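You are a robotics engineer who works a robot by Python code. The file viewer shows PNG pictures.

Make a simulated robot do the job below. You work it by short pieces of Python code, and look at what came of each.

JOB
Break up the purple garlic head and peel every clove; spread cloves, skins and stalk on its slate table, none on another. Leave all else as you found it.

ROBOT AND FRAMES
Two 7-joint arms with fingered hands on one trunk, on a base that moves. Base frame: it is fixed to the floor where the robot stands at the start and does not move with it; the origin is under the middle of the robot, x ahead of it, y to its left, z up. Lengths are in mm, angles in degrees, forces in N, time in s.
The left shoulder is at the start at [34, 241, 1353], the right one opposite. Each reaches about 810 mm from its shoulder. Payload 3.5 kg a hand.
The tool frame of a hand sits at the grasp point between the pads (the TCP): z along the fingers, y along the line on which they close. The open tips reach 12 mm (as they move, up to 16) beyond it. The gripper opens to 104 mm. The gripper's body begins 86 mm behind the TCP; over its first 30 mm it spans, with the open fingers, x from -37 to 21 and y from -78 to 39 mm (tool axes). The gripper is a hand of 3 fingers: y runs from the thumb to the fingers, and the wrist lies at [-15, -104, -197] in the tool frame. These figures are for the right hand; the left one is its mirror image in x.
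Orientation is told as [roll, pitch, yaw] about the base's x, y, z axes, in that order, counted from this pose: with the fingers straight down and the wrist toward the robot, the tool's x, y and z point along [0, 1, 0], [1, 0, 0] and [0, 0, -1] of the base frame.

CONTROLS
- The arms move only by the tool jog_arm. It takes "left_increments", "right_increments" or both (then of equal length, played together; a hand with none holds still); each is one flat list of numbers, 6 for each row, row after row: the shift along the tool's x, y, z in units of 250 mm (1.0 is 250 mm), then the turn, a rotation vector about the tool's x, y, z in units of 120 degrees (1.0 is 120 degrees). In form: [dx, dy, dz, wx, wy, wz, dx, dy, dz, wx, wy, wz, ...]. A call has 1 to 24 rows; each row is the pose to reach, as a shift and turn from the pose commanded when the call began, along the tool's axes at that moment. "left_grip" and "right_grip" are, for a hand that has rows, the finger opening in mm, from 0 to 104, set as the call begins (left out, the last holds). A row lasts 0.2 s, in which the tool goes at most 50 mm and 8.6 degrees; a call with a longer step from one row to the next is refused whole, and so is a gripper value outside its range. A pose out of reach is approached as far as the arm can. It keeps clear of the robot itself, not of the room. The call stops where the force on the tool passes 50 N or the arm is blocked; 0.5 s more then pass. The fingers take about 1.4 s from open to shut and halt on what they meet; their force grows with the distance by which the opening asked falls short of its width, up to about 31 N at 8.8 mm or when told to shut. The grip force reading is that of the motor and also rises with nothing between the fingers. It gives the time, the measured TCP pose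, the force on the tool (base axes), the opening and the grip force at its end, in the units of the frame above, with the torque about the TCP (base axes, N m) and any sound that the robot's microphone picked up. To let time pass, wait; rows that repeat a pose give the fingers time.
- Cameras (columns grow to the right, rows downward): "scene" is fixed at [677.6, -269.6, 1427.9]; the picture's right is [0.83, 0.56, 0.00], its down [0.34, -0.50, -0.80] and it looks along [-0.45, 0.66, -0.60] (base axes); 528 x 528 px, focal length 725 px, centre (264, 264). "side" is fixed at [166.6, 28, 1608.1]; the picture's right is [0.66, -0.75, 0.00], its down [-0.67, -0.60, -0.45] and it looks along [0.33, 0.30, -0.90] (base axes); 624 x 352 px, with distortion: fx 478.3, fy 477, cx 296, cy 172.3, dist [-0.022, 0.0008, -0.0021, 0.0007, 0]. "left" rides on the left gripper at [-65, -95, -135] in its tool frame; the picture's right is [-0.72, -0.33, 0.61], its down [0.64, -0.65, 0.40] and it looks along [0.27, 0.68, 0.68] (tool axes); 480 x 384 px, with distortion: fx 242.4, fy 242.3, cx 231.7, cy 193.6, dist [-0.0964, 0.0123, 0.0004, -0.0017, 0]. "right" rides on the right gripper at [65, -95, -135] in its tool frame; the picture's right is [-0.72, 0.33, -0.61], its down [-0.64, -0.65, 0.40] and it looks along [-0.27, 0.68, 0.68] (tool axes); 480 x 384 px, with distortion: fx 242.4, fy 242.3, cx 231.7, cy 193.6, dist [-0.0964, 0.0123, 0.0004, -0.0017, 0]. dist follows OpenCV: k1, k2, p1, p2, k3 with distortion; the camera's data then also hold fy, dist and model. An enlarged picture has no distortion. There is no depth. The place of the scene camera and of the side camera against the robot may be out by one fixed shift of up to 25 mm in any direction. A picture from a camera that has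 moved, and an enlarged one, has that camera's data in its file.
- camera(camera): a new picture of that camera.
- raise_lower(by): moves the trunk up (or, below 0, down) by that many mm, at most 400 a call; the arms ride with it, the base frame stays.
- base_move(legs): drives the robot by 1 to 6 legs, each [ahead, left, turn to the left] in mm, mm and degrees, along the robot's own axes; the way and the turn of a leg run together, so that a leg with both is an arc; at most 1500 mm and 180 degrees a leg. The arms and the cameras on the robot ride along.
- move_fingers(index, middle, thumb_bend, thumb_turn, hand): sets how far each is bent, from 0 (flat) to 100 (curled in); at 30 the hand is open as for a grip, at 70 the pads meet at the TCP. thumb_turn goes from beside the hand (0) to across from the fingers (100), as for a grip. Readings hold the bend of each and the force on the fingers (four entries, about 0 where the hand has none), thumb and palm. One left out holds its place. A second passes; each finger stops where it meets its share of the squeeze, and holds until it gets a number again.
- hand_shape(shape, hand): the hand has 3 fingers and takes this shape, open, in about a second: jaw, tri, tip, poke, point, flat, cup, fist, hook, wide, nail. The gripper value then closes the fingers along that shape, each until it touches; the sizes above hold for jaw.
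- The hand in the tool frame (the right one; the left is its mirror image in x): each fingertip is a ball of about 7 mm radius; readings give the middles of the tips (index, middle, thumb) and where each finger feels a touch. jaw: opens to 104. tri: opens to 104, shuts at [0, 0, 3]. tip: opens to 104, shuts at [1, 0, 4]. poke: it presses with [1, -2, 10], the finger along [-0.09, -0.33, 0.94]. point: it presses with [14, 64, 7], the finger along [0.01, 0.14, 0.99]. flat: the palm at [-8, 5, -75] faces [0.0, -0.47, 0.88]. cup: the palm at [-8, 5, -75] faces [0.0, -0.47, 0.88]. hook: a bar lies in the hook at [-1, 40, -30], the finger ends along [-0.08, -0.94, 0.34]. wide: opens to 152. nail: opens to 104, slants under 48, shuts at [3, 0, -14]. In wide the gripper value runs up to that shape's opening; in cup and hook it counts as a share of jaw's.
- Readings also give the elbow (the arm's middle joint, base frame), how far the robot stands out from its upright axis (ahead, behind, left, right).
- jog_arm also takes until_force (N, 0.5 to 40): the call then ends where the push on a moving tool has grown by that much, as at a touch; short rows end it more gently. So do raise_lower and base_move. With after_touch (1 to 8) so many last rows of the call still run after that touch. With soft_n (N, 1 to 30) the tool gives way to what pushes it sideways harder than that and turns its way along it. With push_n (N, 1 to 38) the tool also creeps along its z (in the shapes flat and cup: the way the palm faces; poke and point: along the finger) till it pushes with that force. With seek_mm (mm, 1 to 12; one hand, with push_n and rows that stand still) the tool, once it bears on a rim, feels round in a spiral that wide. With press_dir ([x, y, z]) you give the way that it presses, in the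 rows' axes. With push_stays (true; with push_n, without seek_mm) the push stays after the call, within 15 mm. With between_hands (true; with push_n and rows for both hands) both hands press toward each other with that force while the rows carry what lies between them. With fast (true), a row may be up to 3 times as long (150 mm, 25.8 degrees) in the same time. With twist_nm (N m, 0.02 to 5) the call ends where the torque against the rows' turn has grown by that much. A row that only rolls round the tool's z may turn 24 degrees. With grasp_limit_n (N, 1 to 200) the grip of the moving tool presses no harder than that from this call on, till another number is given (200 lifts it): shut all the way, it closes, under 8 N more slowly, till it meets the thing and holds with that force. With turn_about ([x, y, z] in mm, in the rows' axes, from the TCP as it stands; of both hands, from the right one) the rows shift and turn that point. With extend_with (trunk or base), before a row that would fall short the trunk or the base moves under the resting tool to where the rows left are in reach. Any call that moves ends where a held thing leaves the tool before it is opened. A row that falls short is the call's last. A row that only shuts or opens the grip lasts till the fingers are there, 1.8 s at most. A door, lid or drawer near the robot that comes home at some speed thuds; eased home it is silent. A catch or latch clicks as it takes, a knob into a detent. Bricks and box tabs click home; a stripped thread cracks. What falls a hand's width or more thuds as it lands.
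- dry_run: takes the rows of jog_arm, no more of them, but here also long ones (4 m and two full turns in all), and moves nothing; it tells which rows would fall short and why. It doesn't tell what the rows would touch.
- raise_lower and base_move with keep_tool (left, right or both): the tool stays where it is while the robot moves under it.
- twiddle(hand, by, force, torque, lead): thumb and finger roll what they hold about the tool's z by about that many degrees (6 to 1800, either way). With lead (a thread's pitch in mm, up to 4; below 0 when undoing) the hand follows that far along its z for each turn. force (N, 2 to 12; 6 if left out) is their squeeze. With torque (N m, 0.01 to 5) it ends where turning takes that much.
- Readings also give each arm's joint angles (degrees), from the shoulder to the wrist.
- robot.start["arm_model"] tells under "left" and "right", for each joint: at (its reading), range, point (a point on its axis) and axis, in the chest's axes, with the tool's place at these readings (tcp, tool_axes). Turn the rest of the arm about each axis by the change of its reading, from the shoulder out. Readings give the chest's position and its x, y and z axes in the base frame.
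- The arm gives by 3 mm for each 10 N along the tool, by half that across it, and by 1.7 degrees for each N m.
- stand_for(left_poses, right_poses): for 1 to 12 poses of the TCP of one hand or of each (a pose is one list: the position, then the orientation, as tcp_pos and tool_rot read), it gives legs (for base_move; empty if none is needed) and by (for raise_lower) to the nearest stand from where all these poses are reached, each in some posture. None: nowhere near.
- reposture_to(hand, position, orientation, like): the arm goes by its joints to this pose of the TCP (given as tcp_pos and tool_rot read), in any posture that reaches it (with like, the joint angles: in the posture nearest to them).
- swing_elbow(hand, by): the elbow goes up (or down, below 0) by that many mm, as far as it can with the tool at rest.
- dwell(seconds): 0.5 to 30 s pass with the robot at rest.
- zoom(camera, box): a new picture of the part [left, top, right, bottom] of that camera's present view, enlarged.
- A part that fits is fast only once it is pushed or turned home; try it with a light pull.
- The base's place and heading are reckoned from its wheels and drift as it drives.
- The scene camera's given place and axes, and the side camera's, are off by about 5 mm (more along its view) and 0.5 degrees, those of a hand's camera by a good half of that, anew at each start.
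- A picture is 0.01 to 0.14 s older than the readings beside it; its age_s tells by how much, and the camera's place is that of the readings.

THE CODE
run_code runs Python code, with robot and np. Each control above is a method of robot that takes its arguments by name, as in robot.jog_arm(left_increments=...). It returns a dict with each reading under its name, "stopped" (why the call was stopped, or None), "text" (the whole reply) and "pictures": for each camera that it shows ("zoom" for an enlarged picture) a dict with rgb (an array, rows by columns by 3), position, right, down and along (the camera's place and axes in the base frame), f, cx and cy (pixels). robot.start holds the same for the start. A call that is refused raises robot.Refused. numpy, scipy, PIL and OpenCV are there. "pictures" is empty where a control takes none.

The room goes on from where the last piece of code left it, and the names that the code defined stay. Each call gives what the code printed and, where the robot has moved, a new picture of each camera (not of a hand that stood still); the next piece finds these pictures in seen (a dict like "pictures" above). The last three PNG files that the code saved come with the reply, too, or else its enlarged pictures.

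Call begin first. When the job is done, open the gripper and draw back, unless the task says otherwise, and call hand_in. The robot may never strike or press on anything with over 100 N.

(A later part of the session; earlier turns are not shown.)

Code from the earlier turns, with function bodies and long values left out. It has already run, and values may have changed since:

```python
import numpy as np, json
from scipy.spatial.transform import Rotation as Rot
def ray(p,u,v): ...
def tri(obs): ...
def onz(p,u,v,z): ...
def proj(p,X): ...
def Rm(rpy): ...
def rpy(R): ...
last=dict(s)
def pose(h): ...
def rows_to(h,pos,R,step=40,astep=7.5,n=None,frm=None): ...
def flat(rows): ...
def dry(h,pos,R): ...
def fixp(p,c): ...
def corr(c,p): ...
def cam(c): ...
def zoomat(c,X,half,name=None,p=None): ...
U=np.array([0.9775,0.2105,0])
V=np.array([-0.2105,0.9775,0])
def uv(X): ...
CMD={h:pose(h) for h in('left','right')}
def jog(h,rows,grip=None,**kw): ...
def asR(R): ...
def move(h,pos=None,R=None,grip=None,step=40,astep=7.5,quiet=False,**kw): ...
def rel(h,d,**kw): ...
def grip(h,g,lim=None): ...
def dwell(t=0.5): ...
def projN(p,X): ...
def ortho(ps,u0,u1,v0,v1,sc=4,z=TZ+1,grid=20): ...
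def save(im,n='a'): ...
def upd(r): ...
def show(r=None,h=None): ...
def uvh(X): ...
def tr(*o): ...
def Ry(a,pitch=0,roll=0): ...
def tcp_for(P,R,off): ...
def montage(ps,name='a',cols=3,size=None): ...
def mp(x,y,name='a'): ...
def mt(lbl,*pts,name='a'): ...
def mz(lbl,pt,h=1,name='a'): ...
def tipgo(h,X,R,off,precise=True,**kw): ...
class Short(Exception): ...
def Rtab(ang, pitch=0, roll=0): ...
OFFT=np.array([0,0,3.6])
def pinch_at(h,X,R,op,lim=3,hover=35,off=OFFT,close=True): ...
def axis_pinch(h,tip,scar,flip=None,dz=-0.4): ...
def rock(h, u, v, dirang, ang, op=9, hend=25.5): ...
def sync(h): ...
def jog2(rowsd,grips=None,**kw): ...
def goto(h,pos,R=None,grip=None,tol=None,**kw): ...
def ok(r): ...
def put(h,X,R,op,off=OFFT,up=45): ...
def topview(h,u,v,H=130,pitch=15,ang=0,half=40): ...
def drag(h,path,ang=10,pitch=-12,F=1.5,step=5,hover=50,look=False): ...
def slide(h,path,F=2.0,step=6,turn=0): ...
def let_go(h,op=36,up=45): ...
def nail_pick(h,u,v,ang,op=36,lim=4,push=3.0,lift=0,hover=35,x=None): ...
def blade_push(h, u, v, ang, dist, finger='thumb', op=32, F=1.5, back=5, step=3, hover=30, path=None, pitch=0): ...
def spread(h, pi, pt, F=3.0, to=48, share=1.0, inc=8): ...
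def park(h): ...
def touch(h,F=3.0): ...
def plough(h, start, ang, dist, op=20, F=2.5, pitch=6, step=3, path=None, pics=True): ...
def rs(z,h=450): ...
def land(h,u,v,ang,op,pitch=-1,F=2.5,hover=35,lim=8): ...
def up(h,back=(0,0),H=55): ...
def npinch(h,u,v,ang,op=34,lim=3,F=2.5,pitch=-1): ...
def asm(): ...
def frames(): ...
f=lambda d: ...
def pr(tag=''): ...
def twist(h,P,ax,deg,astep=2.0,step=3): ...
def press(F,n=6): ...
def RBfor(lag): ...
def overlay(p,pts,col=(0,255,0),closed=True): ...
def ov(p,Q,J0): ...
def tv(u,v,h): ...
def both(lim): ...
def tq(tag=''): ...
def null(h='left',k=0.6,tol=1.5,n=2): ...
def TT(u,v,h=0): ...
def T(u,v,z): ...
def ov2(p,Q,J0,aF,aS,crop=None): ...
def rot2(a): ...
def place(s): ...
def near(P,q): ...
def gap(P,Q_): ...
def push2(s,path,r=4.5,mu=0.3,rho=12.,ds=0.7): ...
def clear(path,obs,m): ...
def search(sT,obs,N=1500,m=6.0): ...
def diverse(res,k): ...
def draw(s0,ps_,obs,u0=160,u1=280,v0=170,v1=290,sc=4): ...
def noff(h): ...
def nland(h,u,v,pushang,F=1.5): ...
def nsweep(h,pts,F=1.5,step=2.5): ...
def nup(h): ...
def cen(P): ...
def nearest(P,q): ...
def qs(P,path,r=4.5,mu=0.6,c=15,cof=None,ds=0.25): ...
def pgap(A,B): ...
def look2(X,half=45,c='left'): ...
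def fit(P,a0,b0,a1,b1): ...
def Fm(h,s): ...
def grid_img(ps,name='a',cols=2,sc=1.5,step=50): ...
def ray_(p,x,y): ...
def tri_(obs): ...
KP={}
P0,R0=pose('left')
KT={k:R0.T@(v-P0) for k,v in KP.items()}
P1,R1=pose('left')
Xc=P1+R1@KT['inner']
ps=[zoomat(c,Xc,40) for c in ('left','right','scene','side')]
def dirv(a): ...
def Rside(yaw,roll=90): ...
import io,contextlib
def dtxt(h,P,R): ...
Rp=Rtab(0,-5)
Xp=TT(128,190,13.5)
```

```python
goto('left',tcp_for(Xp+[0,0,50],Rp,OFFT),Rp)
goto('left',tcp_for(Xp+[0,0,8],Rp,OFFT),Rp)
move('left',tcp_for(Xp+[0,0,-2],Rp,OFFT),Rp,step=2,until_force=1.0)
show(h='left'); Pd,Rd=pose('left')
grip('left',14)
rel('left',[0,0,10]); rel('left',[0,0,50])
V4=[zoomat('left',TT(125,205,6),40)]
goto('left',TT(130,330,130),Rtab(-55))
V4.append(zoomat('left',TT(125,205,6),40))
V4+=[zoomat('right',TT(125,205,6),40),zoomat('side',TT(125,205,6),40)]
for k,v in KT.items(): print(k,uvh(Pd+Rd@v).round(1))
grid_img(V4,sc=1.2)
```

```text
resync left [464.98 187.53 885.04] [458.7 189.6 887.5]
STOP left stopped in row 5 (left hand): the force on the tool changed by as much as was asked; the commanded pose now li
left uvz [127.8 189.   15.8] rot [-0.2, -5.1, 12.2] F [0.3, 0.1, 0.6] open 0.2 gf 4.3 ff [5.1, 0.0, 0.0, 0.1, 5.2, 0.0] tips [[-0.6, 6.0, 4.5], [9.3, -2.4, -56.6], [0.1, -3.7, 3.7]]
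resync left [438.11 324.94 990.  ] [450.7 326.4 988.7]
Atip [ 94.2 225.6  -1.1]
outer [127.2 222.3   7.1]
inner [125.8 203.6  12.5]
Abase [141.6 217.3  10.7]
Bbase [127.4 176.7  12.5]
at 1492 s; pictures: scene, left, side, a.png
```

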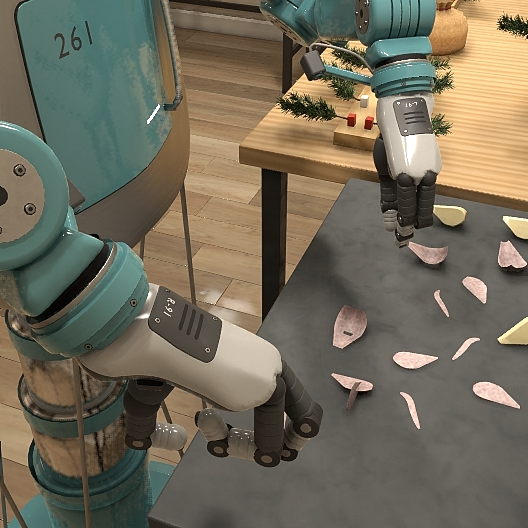

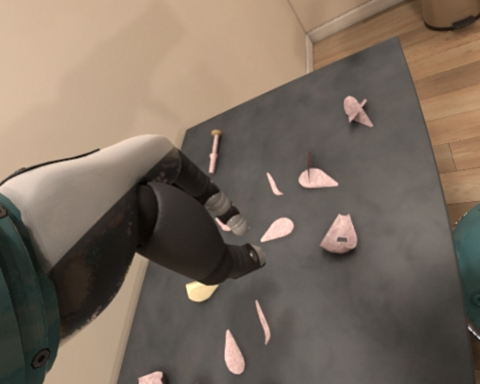

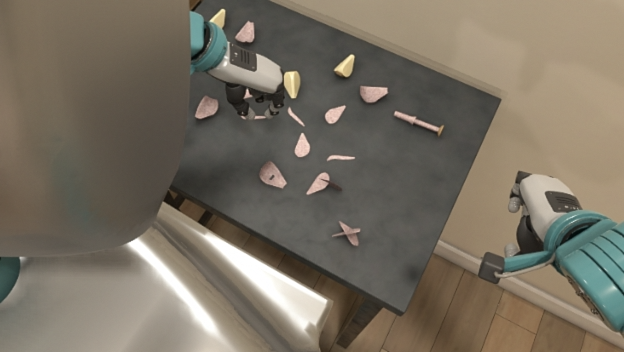

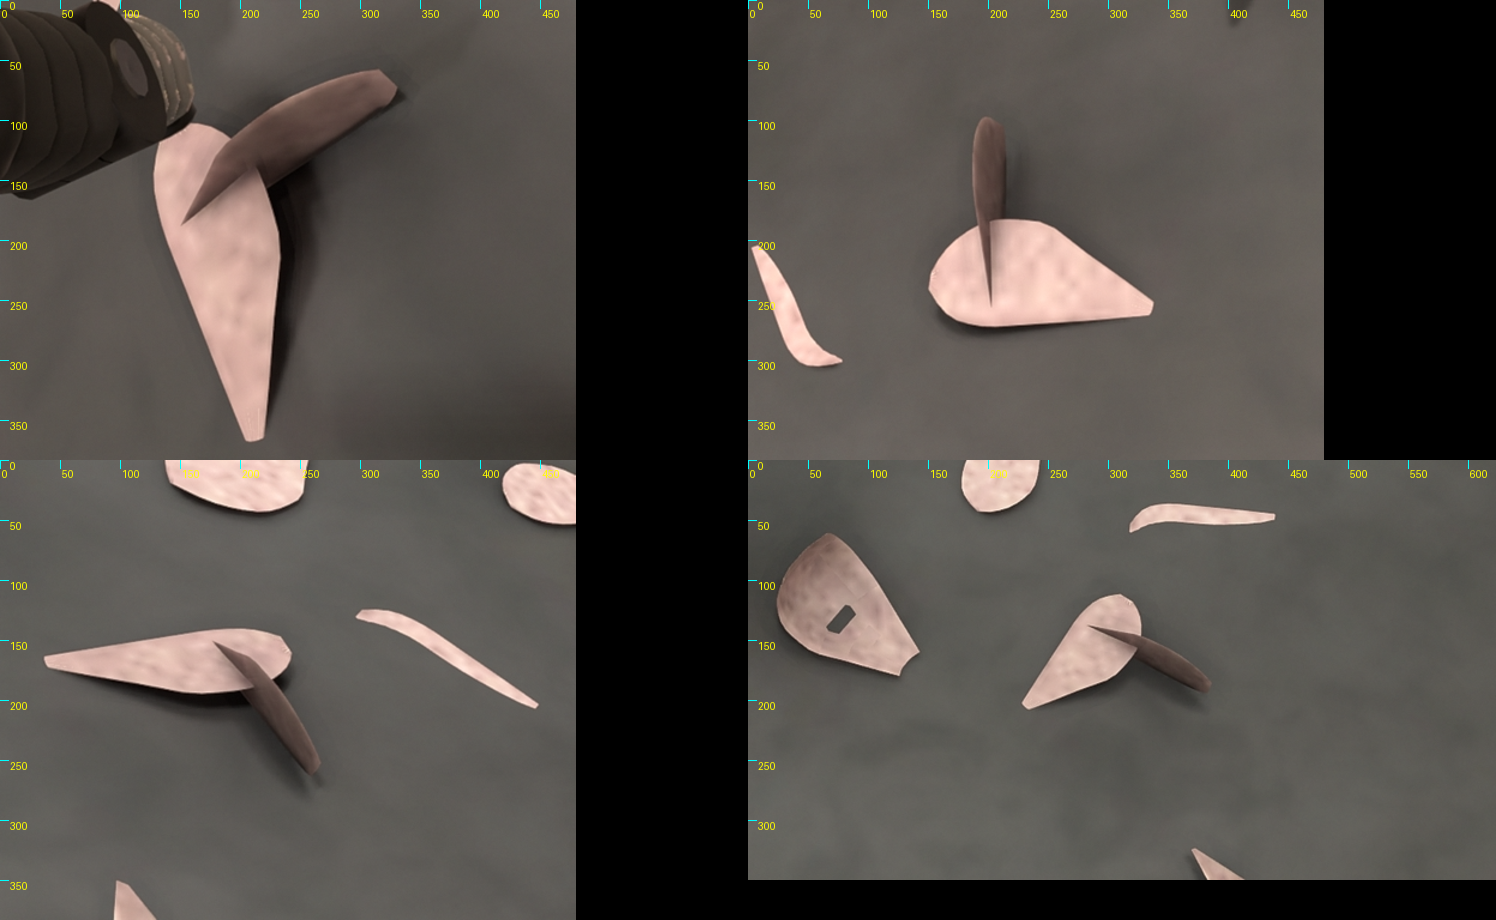

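```python
K={'Atip':[(0,212.5,366.7),(1,336.7,256.7),(2,37.5,168.3),(3,231.7,205)],
'outer':[(0,150.8,186.7),(1,203.3,257.5),(2,177.5,151.7),(3,282.5,138.3)],
'inner':[(0,214,139),(1,200.8,185),(2,210.8,190),(3,324.2,157.5)],
'Abase':[(1,150.8,237.5),(2,242.5,162.5)],
'Bbase':[(0,324,66),(2,264,258),(3,384,190)]}
KP={}
for k,ob in K.items():
    X_,e=tri_([(V4[i],x,y) for i,x,y in ob]); KP[k]=X_; print(k,uvh(X_).round(1),e)
goto('left',TT(140,470,160),Rtab(-45))
upd(robot.hand_shape(shape='tip',hand='right')); grip('right',13)
Rq=Rtab(0,-5); Xq=TT(126.5,192.5,12)
goto('right',TT(120,120,130),Rtab(5))
goto('right',tcp_for(Xq+[0,0,60],Rq,OFFT),Rq)
goto('right',tcp_for(Xq+[0,0,22],Rq,OFFT),Rq)
show(h='right')
grid_img([zoomat(c,Xq+[0,0,8],40) for c in ('right','left','scene','side')],sc=1.1)
```

```text
Atip [100.2 226.8   0.4] [0.4, 0.1, 0.2, 0.3]
outer [134.  222.4   5. ] [0.8, 0.2, 0.3, 0.7]
inner [131.9 202.9  11. ] [0.4, 0.4, 0.2, 0.6]
Abase [148.3 214.    6.8] [0.2, 0.2]
Bbase [130.4 175.8  12.2] [0.5, 0.3, 0.6]
resync left [ 418.41  463.89 1020.  ] [ 425.4  463.1 1033.1]
left uvz [136.8 473.2 160.4] rot [-0.2, -0.2, -32.6] F [-0.8, -0.5, 0.1] open 11.1 gf 0.0 ff [0.0, 0.0, 0.0, 0.1, 0.0, 0.0] tips [[-0.1, 15.6, 4.8], [7.9, -4.0, -46.8], [-0.3, -14.0, 2.2]]
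Traceback (most recent call last):
  File "code214", line 9, in <module>
    goto('left',TT(140,470,160),Rtab(-45))
    ~~~~^^^^^^^^^^^^^^^^^^^^^^^^^^^^^^^^^^
  File "code66", line 25, in goto
    if r['stopped'] or e>4: show(h=h);raise Short(f'{h} off by {e:.1f} {r["stopped"]}')
                                      ^^^^^^^^^^^^^^^^^^^^^^^^^^^^^^^^^^^^^^^^^^^^^^^^^
Short: left off by 4.6 None
at 1494 s; pictures: scene, left, side
```

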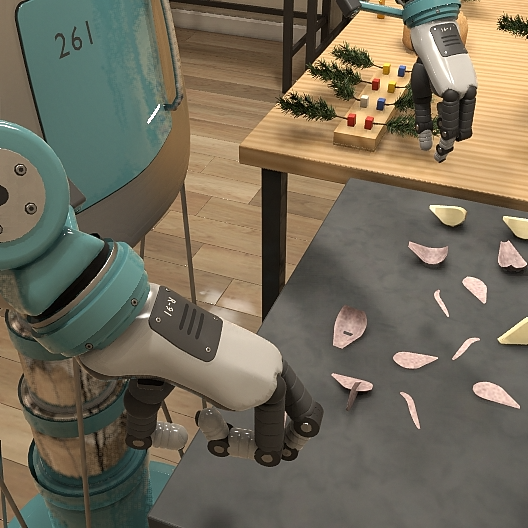

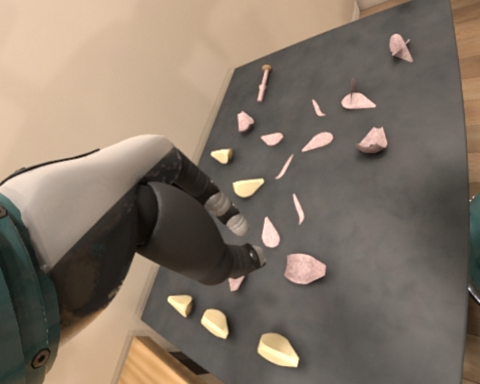

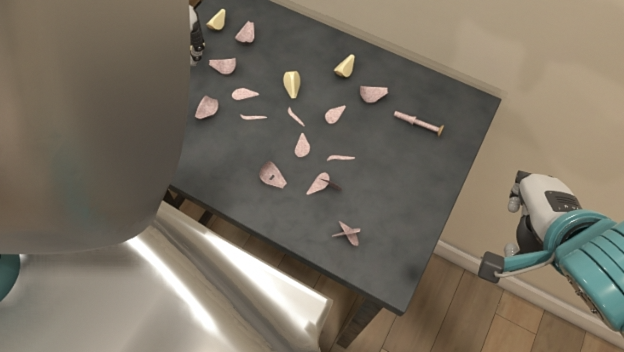

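```python
def resync(h):
    P,R=pose(h); CMD[h]=(P.copy(),R.copy()) if isinstance(CMD[h],tuple) else [P.copy(),R.copy()]
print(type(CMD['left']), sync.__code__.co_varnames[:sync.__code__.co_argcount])
upd(robot.hand_shape(shape='tip',hand='right')); grip('right',13)
Rq=Rtab(-5,-5); Xq=TT(130.8,191.5,12)
goto('right',TT(120,120,130),Rtab(5))
goto('right',tcp_for(Xq+[0,0,60],Rq,OFFT),Rq)
goto('right',tcp_for(Xq+[0,0,22],Rq,OFFT),Rq)
show(h='right')
grid_img([zoomat(c,Xq+[0,0,8],40) for c in ('right','left','scene','side')],sc=1.1)
```

```text
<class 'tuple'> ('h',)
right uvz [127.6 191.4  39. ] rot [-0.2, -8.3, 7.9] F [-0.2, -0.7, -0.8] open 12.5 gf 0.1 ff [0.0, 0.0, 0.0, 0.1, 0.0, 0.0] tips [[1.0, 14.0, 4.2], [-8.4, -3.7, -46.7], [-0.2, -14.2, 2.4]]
at 1500 s; pictures: scene, right, side, a.png
```

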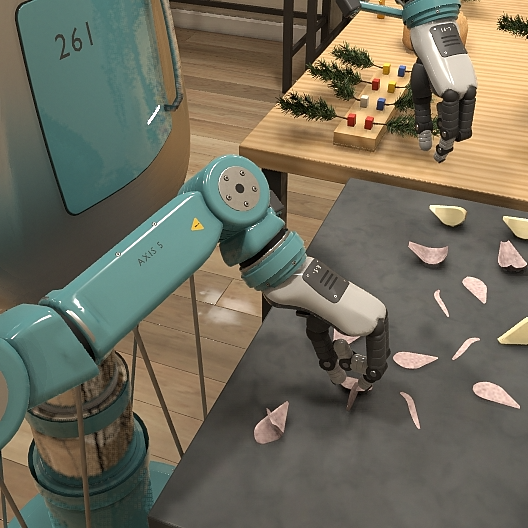

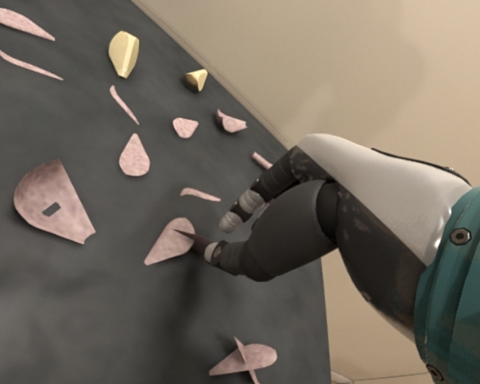

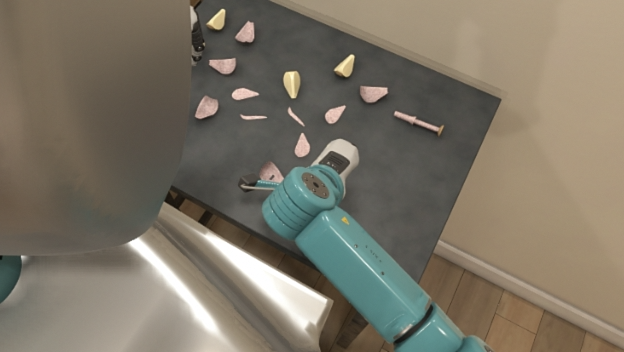

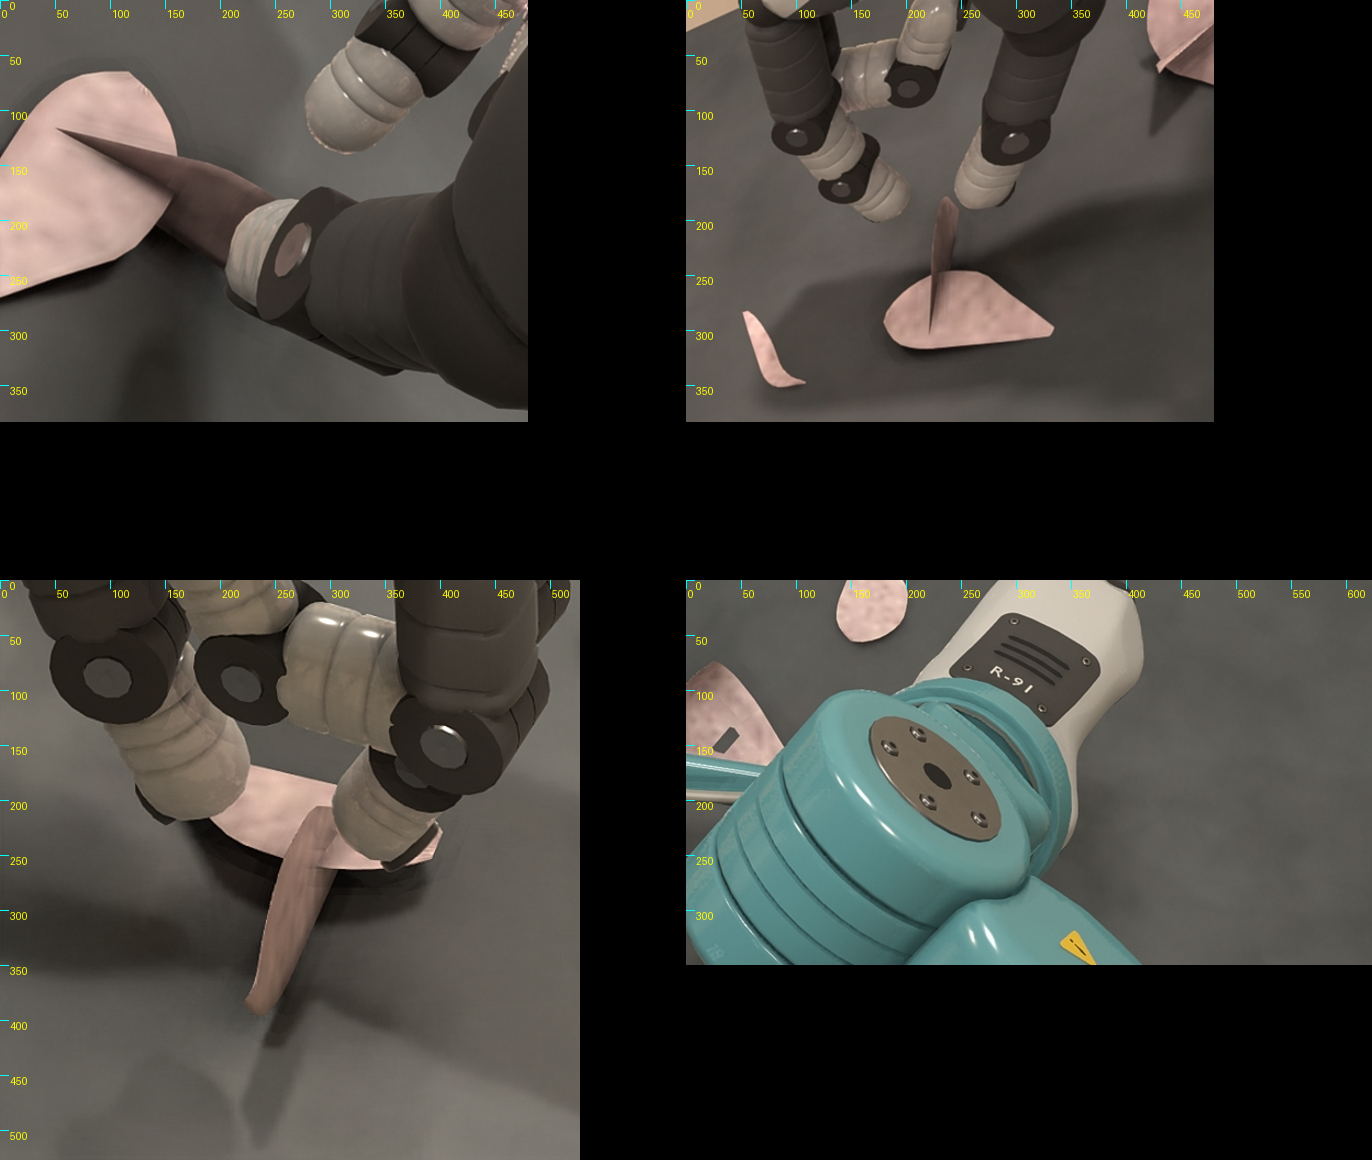

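```python
Rq=Rtab(-3,-8); Xq=TT(126.5,191.5,11.5)
goto('right',tcp_for(Xq+[0,0,20],Rq,OFFT),Rq)
move('right',tcp_for(Xq,Rq,OFFT),Rq,step=4,until_force=2.5)
show(h='right')
ps=[zoomat(c,Xq+[0,0,4],35) for c in ('left','scene')]
grip('right',0,5)
show(h='right'); print(last.get('right_touch'))
ps+=[zoomat(c,Xq+[0,0,4],35) for c in ('left','right')]
grid_img(ps,sc=1.1)
```

```text
STOP right stopped in row 5 (right hand): the force on the tool changed by as much as was asked; the commanded pose now l
right uvz [122.2 192.1  15.2] rot [-0.3, -10.8, 10.0] F [0.9, 0.1, -0.1] open 13.2 gf 0.1 ff [0.0, 0.1, 0.0, 0.0, 0.3, 0.1] tips [[1.0, 14.0, 4.2], [-8.4, -3.7, -46.7], [-0.2, -14.2, 2.4]]
right uvz [122.2 192.1  15.2] rot [-0.3, -10.8, 10.0] F [0.1, 0.3, 0.2] open 0.0 gf 5.5 ff [4.2, 0.0, 0.1, 0.0, 4.2, 0.1] tips [[1.3, 3.6, 3.5], [-8.7, -4.1, -49.2], [0.2, -6.7, 2.5]]
[[1.6, 0.9, 3.0], None, [0.3, -1.2, 3.4]]
at 1503 s; pictures: scene, right, side, a.png
```

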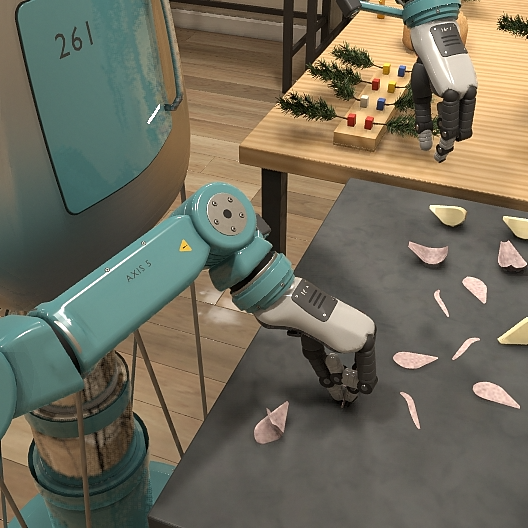

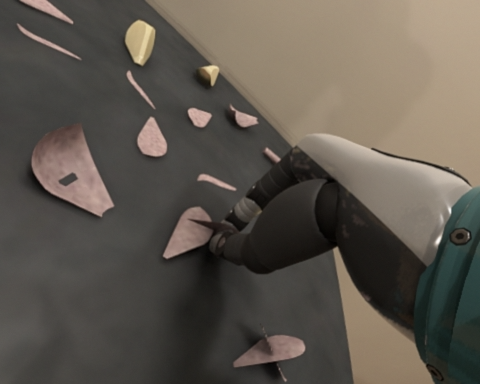

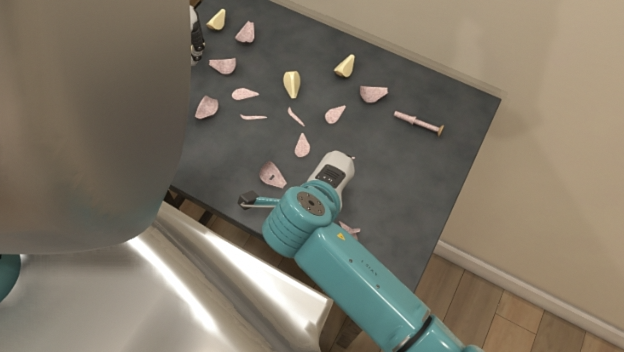

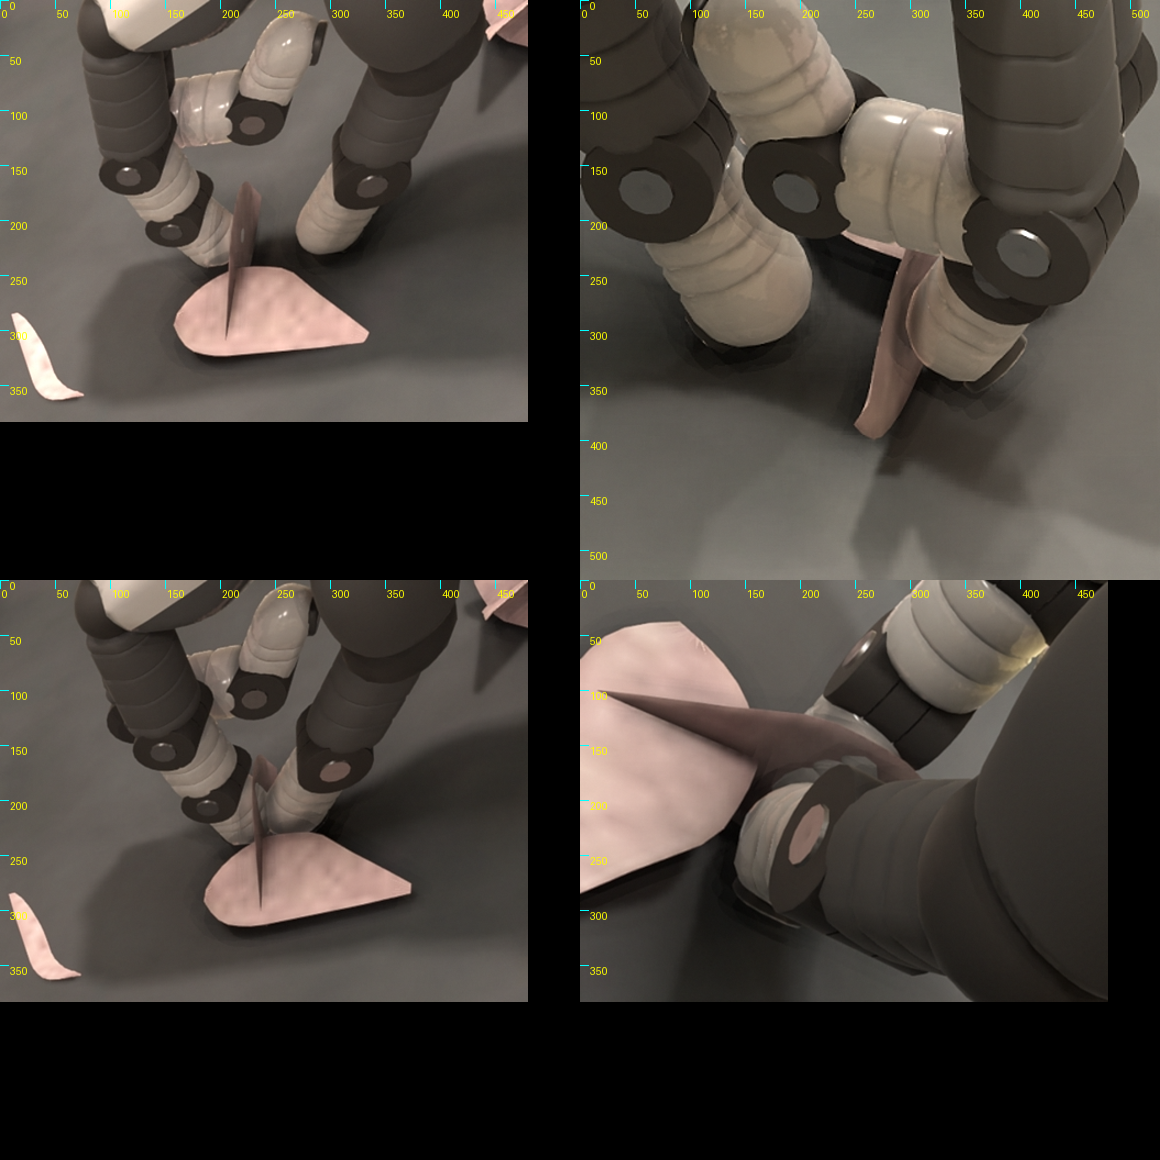

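```python
sync('right')
P0,R0=pose('right')
rel('right',[0,0,8]); move('right',P0+[0,0,60],R0)
goto('right',TT(130,230,110),Rtab(15))
goto('right',TT(130,300,115),Rside(15,45))
goto('right',TT(130,330,115),Rside(15,90))
show(h='right'); print(last['right_joint angles'], uvh(np.array(last['right_elbow'])))
P1,R1=pose('right'); Xc=P1+R1@np.array([18,0,6.])
V5=[zoomat(c,Xc,40) for c in ('right','left','scene','side')]
grid_img(V5,sc=1.2)
```

```text
resync right [459.5 188.5 935.2] [471.7 186.5 933.6]
resync right [459.16 227.19 970.  ] [476.9 230.1 971. ]
right uvz [131.5 234.  112.9] rot [1.4, 1.5, 29.0] F [-0.4, 0.7, -0.8] open 0.0 gf 5.2 ff [4.8, 0.0, 0.0, 0.0, 4.7, 0.0] tips [[0.6, 5.1, 4.0], [-9.2, -3.1, -56.5], [-0.1, -6.0, 3.1]]
Traceback (most recent call last):
  File "code217", line 4, in <module>
    goto('right',TT(130,230,110),Rtab(15))
    ~~~~^^^^^^^^^^^^^^^^^^^^^^^^^^^^^^^^^^
  File "code66", line 25, in goto
    if r['stopped'] or e>4: show(h=h);raise Short(f'{h} off by {e:.1f} {r["stopped"]}')
                                      ^^^^^^^^^^^^^^^^^^^^^^^^^^^^^^^^^^^^^^^^^^^^^^^^^
Short: right off by 5.2 None
at 1507 s; pictures: scene, right, side
```

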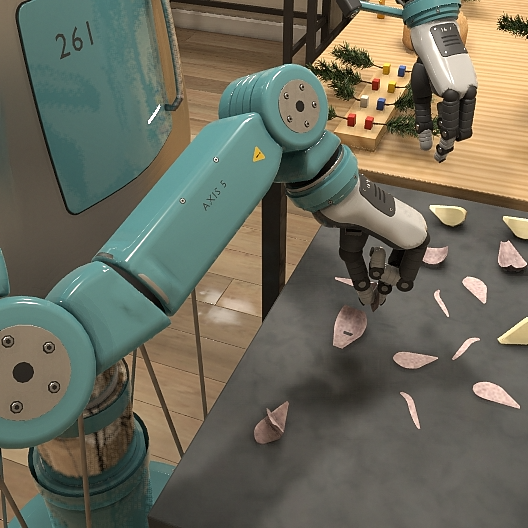

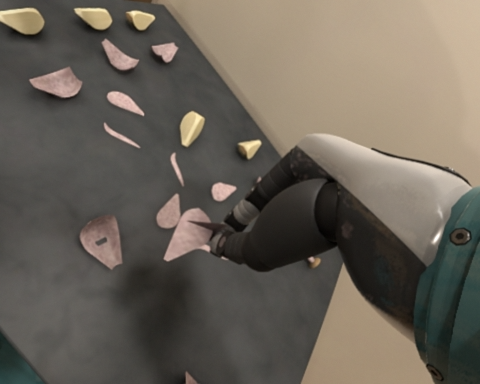

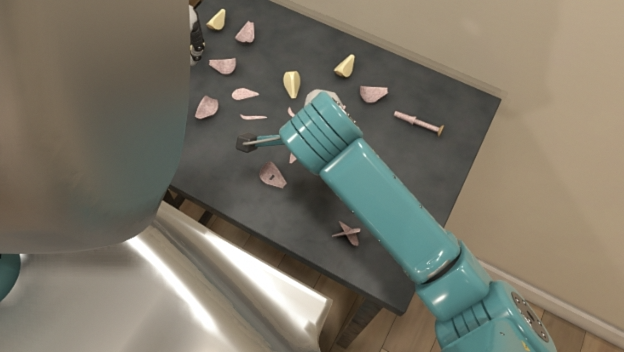

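```python
for i in range(3):
    print(last['t'],last['right_tcp_pos'],last['left_tcp_pos'],last['chest position'],last['chest axes'][2],last['robot x, y, heading'],last['trunk travel left (down, up)'],last['right_joint angles'],last['left_joint angles'],last['right_wrist_force'])
    upd(robot.dwell(seconds=1))
print(CMD['right'][0],CMD['left'][0])
```

```text
1507.0 [459.8, 231.5, 972.9] [414.7, 466.1, 1020.9] [100.7, 145.5, 1329.6] [0.049, 0.01, 0.9987] [83.4, 140.6, 11.6] [-424.0, 330.0] [37.3, 14.6, -64.4, 113.8, 11.1, -90.7, 53.5] [19.2, 62.1, -26.6, 123.9, 64.9, -61.2, -2.2] [-0.4, 0.7, -0.8]
1508.0 [460.2, 231.6, 973.2] [414.7, 466.2, 1020.8] [100.6, 145.7, 1329.6] [0.049, 0.0102, 0.9987] [83.4, 140.6, 11.6] [-424.0, 330.0] [37.5, 14.4, -64.6, 113.7, 10.8, -91.1, 53.5] [19.2, 62.1, -26.6, 123.9, 64.9, -61.2, -2.2] [-0.2, 1.4, 0.1]
1509.0 [460.0, 231.7, 973.2] [414.7, 466.3, 1020.8] [100.6, 145.7, 1329.6] [0.049, 0.0102, 0.9987] [83.4, 140.6, 11.6] [-424.0, 330.0] [37.5, 14.4, -64.6, 113.7, 10.8, -91.1, 53.5] [19.2, 62.1, -26.6, 123.9, 64.9, -61.2, -2.2] [0.0, 0.1, 0.7]
[459.48 229.35 971.45] [ 416.51  465.15 1020.2 ]
at 1510 s; pictures: scene, side
```

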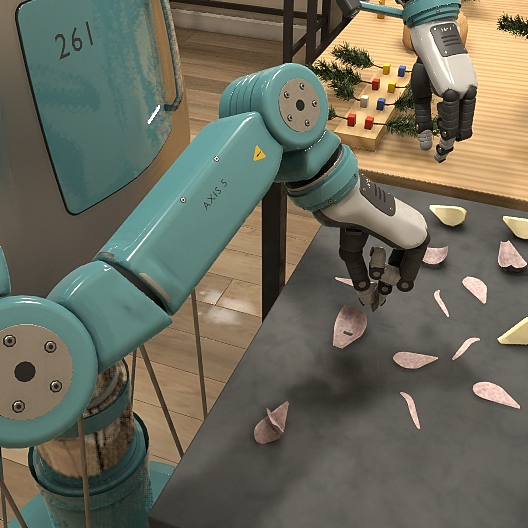

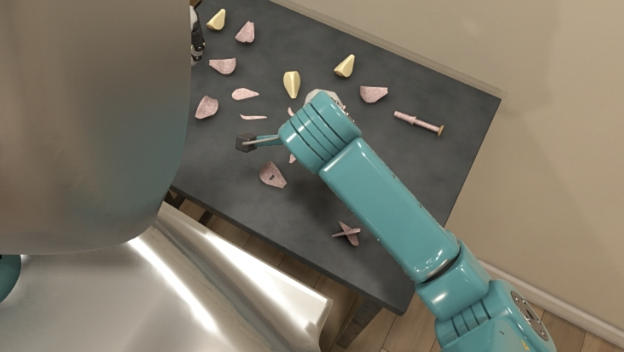

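```python
def hsync(h):
    P,R=pose(h); CMD[h]=(P.copy(),R.copy())
def aerr(R1,R2): return np.degrees(np.linalg.norm(Rot.from_matrix(R1.T@R2).as_rotvec()))
def go2(h,P,R,n=2,tol=1.2,**kw):
    for i in range(n):
        hsync(h); r=move(h,P,R,**kw); Pm,Rm=pose(h); e=np.linalg.norm(Pm-P); a=aerr(Rm,R)
        if r['stopped']: print('stopped',r['stopped']); break
        if e<tol and a<0.8: break
    hsync(h)
    if e>5 or a>4 or r['stopped']: show(h=h); raise Short(f'{h} off {e:.1f} mm {a:.1f} deg')
    return round(e,1),round(a,1)
print(go2('right',TT(130,300,115),Rside(15,45)))
print(go2('right',TT(130,330,115),Rside(15,90)))
show(h='right'); print(last['right_joint angles'], uvh(np.array(last['right_elbow'])))
P1,R1=pose('right'); Xc=P1+R1@np.array([18,0,6.])
V5=[zoomat(c,Xc,40) for c in ('right','left','scene','side')]
grid_img(V5,sc=1.2)
```

```text
resync right [444.43 295.62 975.  ] [455.2 295.4 967.4]
right uvz [133.3 300.8 118.8] rot [49.7, 19.2, 30.4] F [-0.2, -0.3, 0.5] open 0.0 gf 4.8 ff [4.8, 0.0, 0.1, 0.0, 4.7, 0.0] tips [[0.7, 4.5, 4.3], [-9.2, -3.1, -56.5], [-0.1, -6.0, 3.1]]
Traceback (most recent call last):
  File "code219", line 12, in <module>
    print(go2('right',TT(130,300,115),Rside(15,45)))
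          ~~~^^^^^^^^^^^^^^^^^^^^^^^^^^^^^^^^^^^^^^
  File "code219", line 10, in go2
    if e>5 or a>4 or r['stopped']: show(h=h); raise Short(f'{h} off {e:.1f} mm {a:.1f} deg')
                                              ^^^^^^^^^^^^^^^^^^^^^^^^^^^^^^^^^^^^^^^^^^^^^^
Short: right off 5.1 mm 5.2 deg
at 1513 s; pictures: scene, right, side
```

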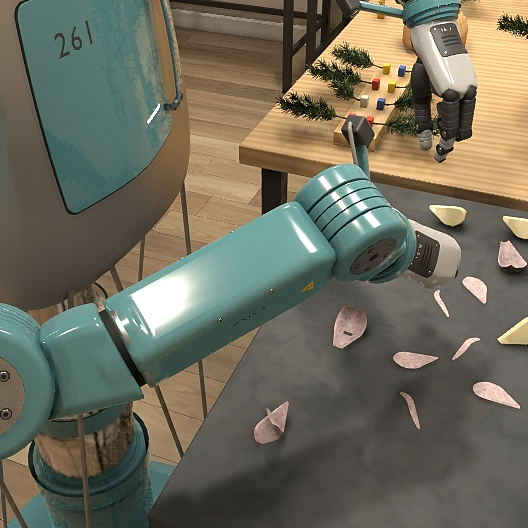

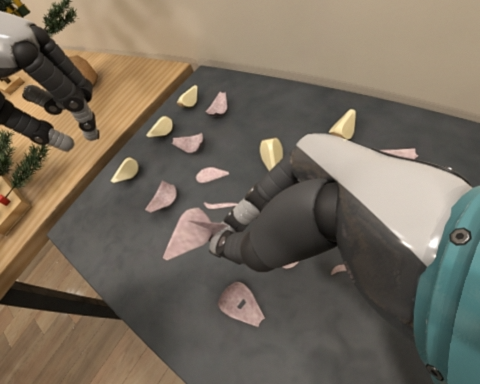

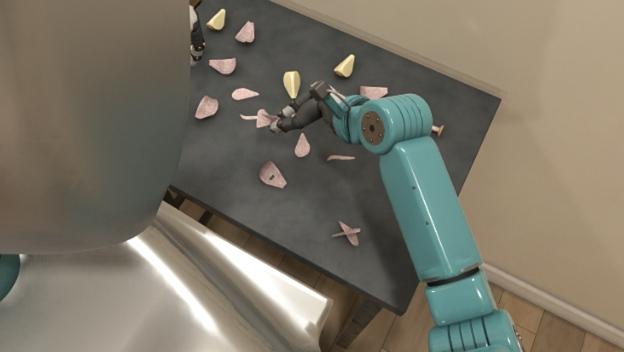

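```python
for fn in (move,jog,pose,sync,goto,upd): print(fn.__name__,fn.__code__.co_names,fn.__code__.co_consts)
P,R=pose('right'); print(P, last['right_tool_rot'])
r=robot.jog_arm(right_increments=[0,0,0,0,0,0]); upd(r); print(r['right_tcp_pos'],r['right_tool_rot'],r['stopped'])
r=robot.jog_arm(right_increments=[0,0,-10/250,0,0,0]); upd(r); print(r['text'][:400]); print(R.T@(pose('right')[0]-P))
```

```text
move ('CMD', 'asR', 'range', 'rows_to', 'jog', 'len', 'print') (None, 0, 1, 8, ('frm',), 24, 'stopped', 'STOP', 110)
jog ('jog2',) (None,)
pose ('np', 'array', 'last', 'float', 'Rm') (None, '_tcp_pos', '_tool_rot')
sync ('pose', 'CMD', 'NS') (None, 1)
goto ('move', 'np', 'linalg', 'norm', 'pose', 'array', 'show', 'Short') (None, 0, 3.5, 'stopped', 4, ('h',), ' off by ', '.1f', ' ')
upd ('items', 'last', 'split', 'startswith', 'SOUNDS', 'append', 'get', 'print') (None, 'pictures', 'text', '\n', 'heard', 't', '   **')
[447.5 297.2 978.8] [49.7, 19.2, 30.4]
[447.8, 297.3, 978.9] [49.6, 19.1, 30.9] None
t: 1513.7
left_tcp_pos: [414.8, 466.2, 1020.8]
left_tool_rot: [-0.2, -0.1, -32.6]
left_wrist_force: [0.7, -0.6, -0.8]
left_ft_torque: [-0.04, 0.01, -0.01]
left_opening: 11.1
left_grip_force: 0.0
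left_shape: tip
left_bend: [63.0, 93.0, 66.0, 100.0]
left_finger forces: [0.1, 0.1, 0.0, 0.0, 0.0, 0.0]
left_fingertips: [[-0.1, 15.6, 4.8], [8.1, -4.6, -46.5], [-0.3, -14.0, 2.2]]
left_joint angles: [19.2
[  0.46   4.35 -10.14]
at 1514 s; pictures: scene, right, side
```

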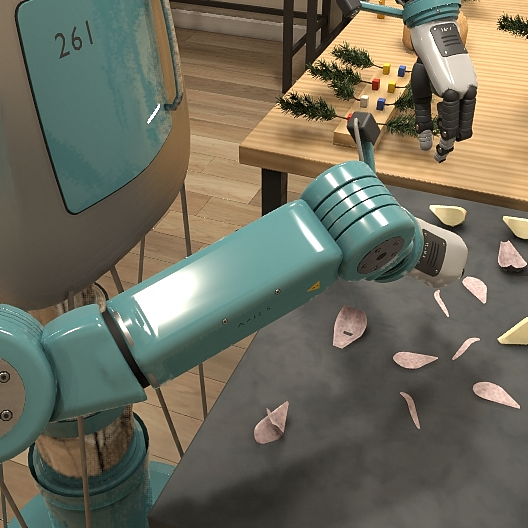

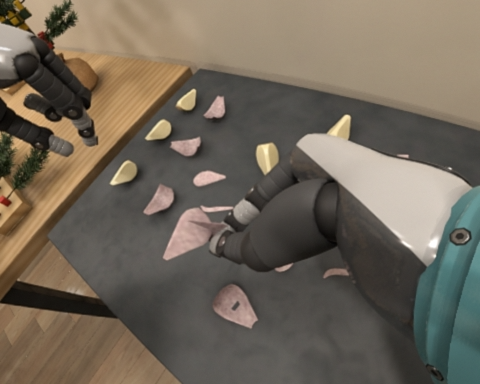

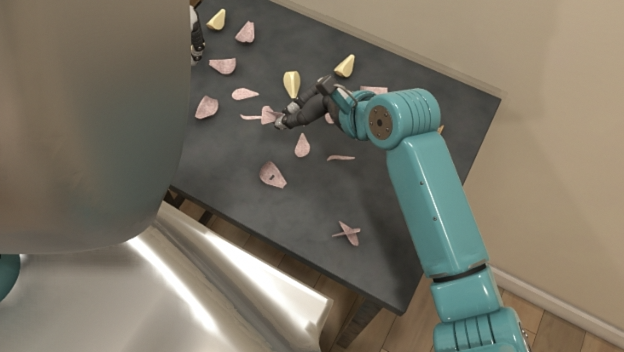

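```python
print(r['text'][400:])
r=robot.swing_elbow(hand='right',by=80); upd(r); print(r['stopped'],r['right_tcp_pos'],r['right_tool_rot'],r['right_joint angles'],uvh(np.array(r['right_elbow'])))
```

```text
, 62.0, -26.6, 123.8, 64.8, -61.2, -2.3]
left_elbow: [83.0, 651.7, 1190.6]
right_tcp_pos: [454.6, 292.3, 985.7]
right_tool_rot: [49.6, 19.1, 30.9]
right_wrist_force: [0.5, 0.5, 0.2]
right_ft_torque: [0.0, -0.03, -0.01]
right_opening: 0.0
right_grip_force: 4.4
right_shape: tip
right_bend: [69.0, 100.0, 70.0, 100.0]
right_finger forces: [4.8, 0.1, 0.1, 0.1, 4.7, 0.0]
right_fingertips: [[0.7, 4.5, 4.3], [-9.2, -3.1, -56.5], [-0.1, -6.0, 3.1]]
right_touch: [[1.3, 0.0, 3.8], -, [0.6, -1.1, 3.4]]
right_joint angles: [31.2, 14.5, -45.9, 97.0, 52.6, -64.3, 52.3]
right_elbow: [335.9, -108.5, 1075.6]
right joints allow a turn about the tool's z of: [120.0, -100.0]
trunk travel left (down, up): [-424.0, 330.0]
robot x, y, heading: [83.4, 140.5, 11.6]
stands out: [471.0, 240.0, 578.0, 366.0]
chest position: [101.2, 145.1, 1329.4]
chest axes: [[0.9776, 0.2044, -0.0498], [-0.2046, 0.9788, 0.0001], [0.0487, 0.0101, 0.9988]]
None [453.3, 292.6, 984.5] [49.5, 19.1, 30.8] [54.5, 26.2, -78.4, 97.3, 63.6, -41.6, 70.2] [   2.96 -121.64  296.3 ]
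at 1515 s; pictures: scene, side
```

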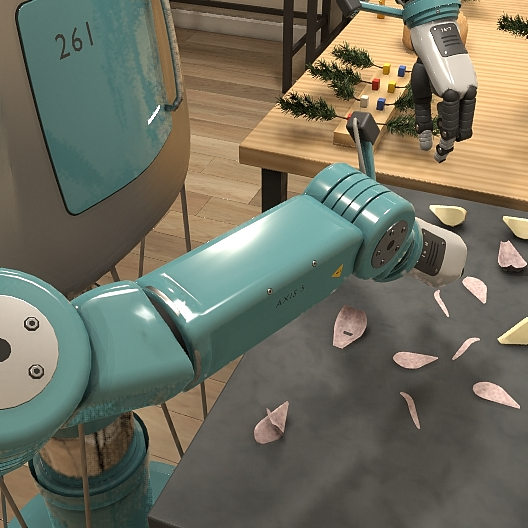

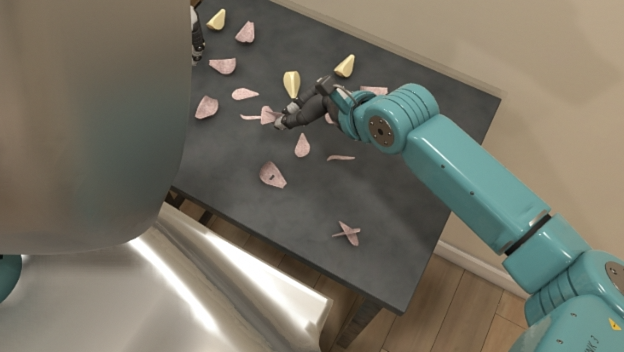

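```python
import types
G=globals(); used={}
def names(co):
    s=set(co.co_names)
    for c in co.co_consts:
        if isinstance(c,types.CodeType): s|=names(c)
    return s
for n,fn in list(G.items()):
    if isinstance(fn,types.FunctionType) and fn.__code__.co_filename.startswith('code'):
        for nm in names(fn.__code__):
            if nm in G and not isinstance(G[nm],(types.FunctionType,types.ModuleType,type)): used.setdefault(nm,[]).append(n)
for nm,v in used.items(): print(nm,type(G[nm]).__name__,v[:8])
print(R0)
```

```text
R0 ndarray ['Rm', 'rpy']
last dict ['upd', 'pose', 'show', 'pr', 'jog2', 'drag', 'slide', 'spread']
SOUNDS list ['upd', 'fn']
TZ float ['show', 'TT', 'uvh', 'mz', 'nail_pick', 'drag', 'blade_push', 'spread']
CMD dict ['move', 'jog2', 'rel', 'sync', 'nail_pick', 'put', 'drag', 'slide']
robot Robot ['dry', 'cam', 'zoomat', 'jog2', 'dwell', 'Fm']
MON dict ['montage', 'mp']
CAL dict ['corr']
O ndarray ['uv', 'T', 'ortho', 'TT']
V ndarray ['uv', 'T', 'ortho', 'TT', 'axis_pinch', 'rock', 'f', 'slide']
U ndarray ['uv', 'T', 'ortho', 'TT', 'axis_pinch', 'rock', 'f', 'slide']
e1 ndarray ['pr', 'tq', 'RBfor']
NS dict ['jog2', 'sync']
TY float ['Ry', 'Rtab']
OFFT ndarray ['rock']
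OFFI ndarray ['drag']
loc dict ['asm']
J0 ndarray ['tq']
Q ndarray ['tq']
pd ndarray ['press']
c_ ndarray ['RBfor', 'gap', 'draw', 'Rside']
xs ndarray ['RBfor']
nF ndarray ['RBfor']
So ndarray ['ov', 'ov2']
Fo ndarray ['ov', 'ov2']
SH ndarray ['place']
A0 float64 ['near', 'gap']
rng Generator ['search']
pi int ['search']
NOP int ['noff', 'nland']
NS_ dict ['nland', 'nsweep', 'nup']
NP float ['nland', 'nsweep']
[[-0.2   0.94  0.28]
 [ 0.98  0.19  0.04]
 [-0.01  0.28 -0.96]]
at 1515 s; pictures: none, as the robot has not moved
```

```python
R0=np.array([[0,1,0],[1,0,0],[0,0,-1.]])
print(Rm([0,0,0]).round(2), rpy(Rtab(0)))
hsync('left');hsync('right')
print(go2('right',TT(130,300,115),Rside(15,60)))
print(go2('right',TT(130,330,115),Rside(15,90)))
show(h='right'); print(last['right_joint angles'], uvh(np.array(last['right_elbow'])))
Pr,Rr=pose('right'); Xc=Pr+Rr@np.array([18,0,6.])
V5=[zoomat(c,Xc,40) for c in ('right','left','scene','side')]
grid_img(V5,sc=1.2)
```

```text
[[ 0.  1.  0.]
 [ 1.  0.  0.]
 [ 0.  0. -1.]] [ 0.    0.   12.15]
(np.float64(0.9), np.float64(0.3))
(np.float64(1.7), np.float64(0.2))
right uvz [131.4 330.4 114.3] rot [89.8, 0.1, 27.1] F [-0.3, 0.0, 0.6] open 0.0 gf 4.9 ff [4.5, 0.0, 0.0, 0.0, 4.6, 0.0] tips [[0.7, 4.5, 4.3], [-9.2, -3.1, -56.5], [-0.1, -6.0, 3.1]]
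[46.3, 21.0, -97.0, 76.4, 51.4, 29.3, 87.3] [-22.29 -98.3  255.3 ]
at 1518 s; pictures: scene, right, side, a.png
```

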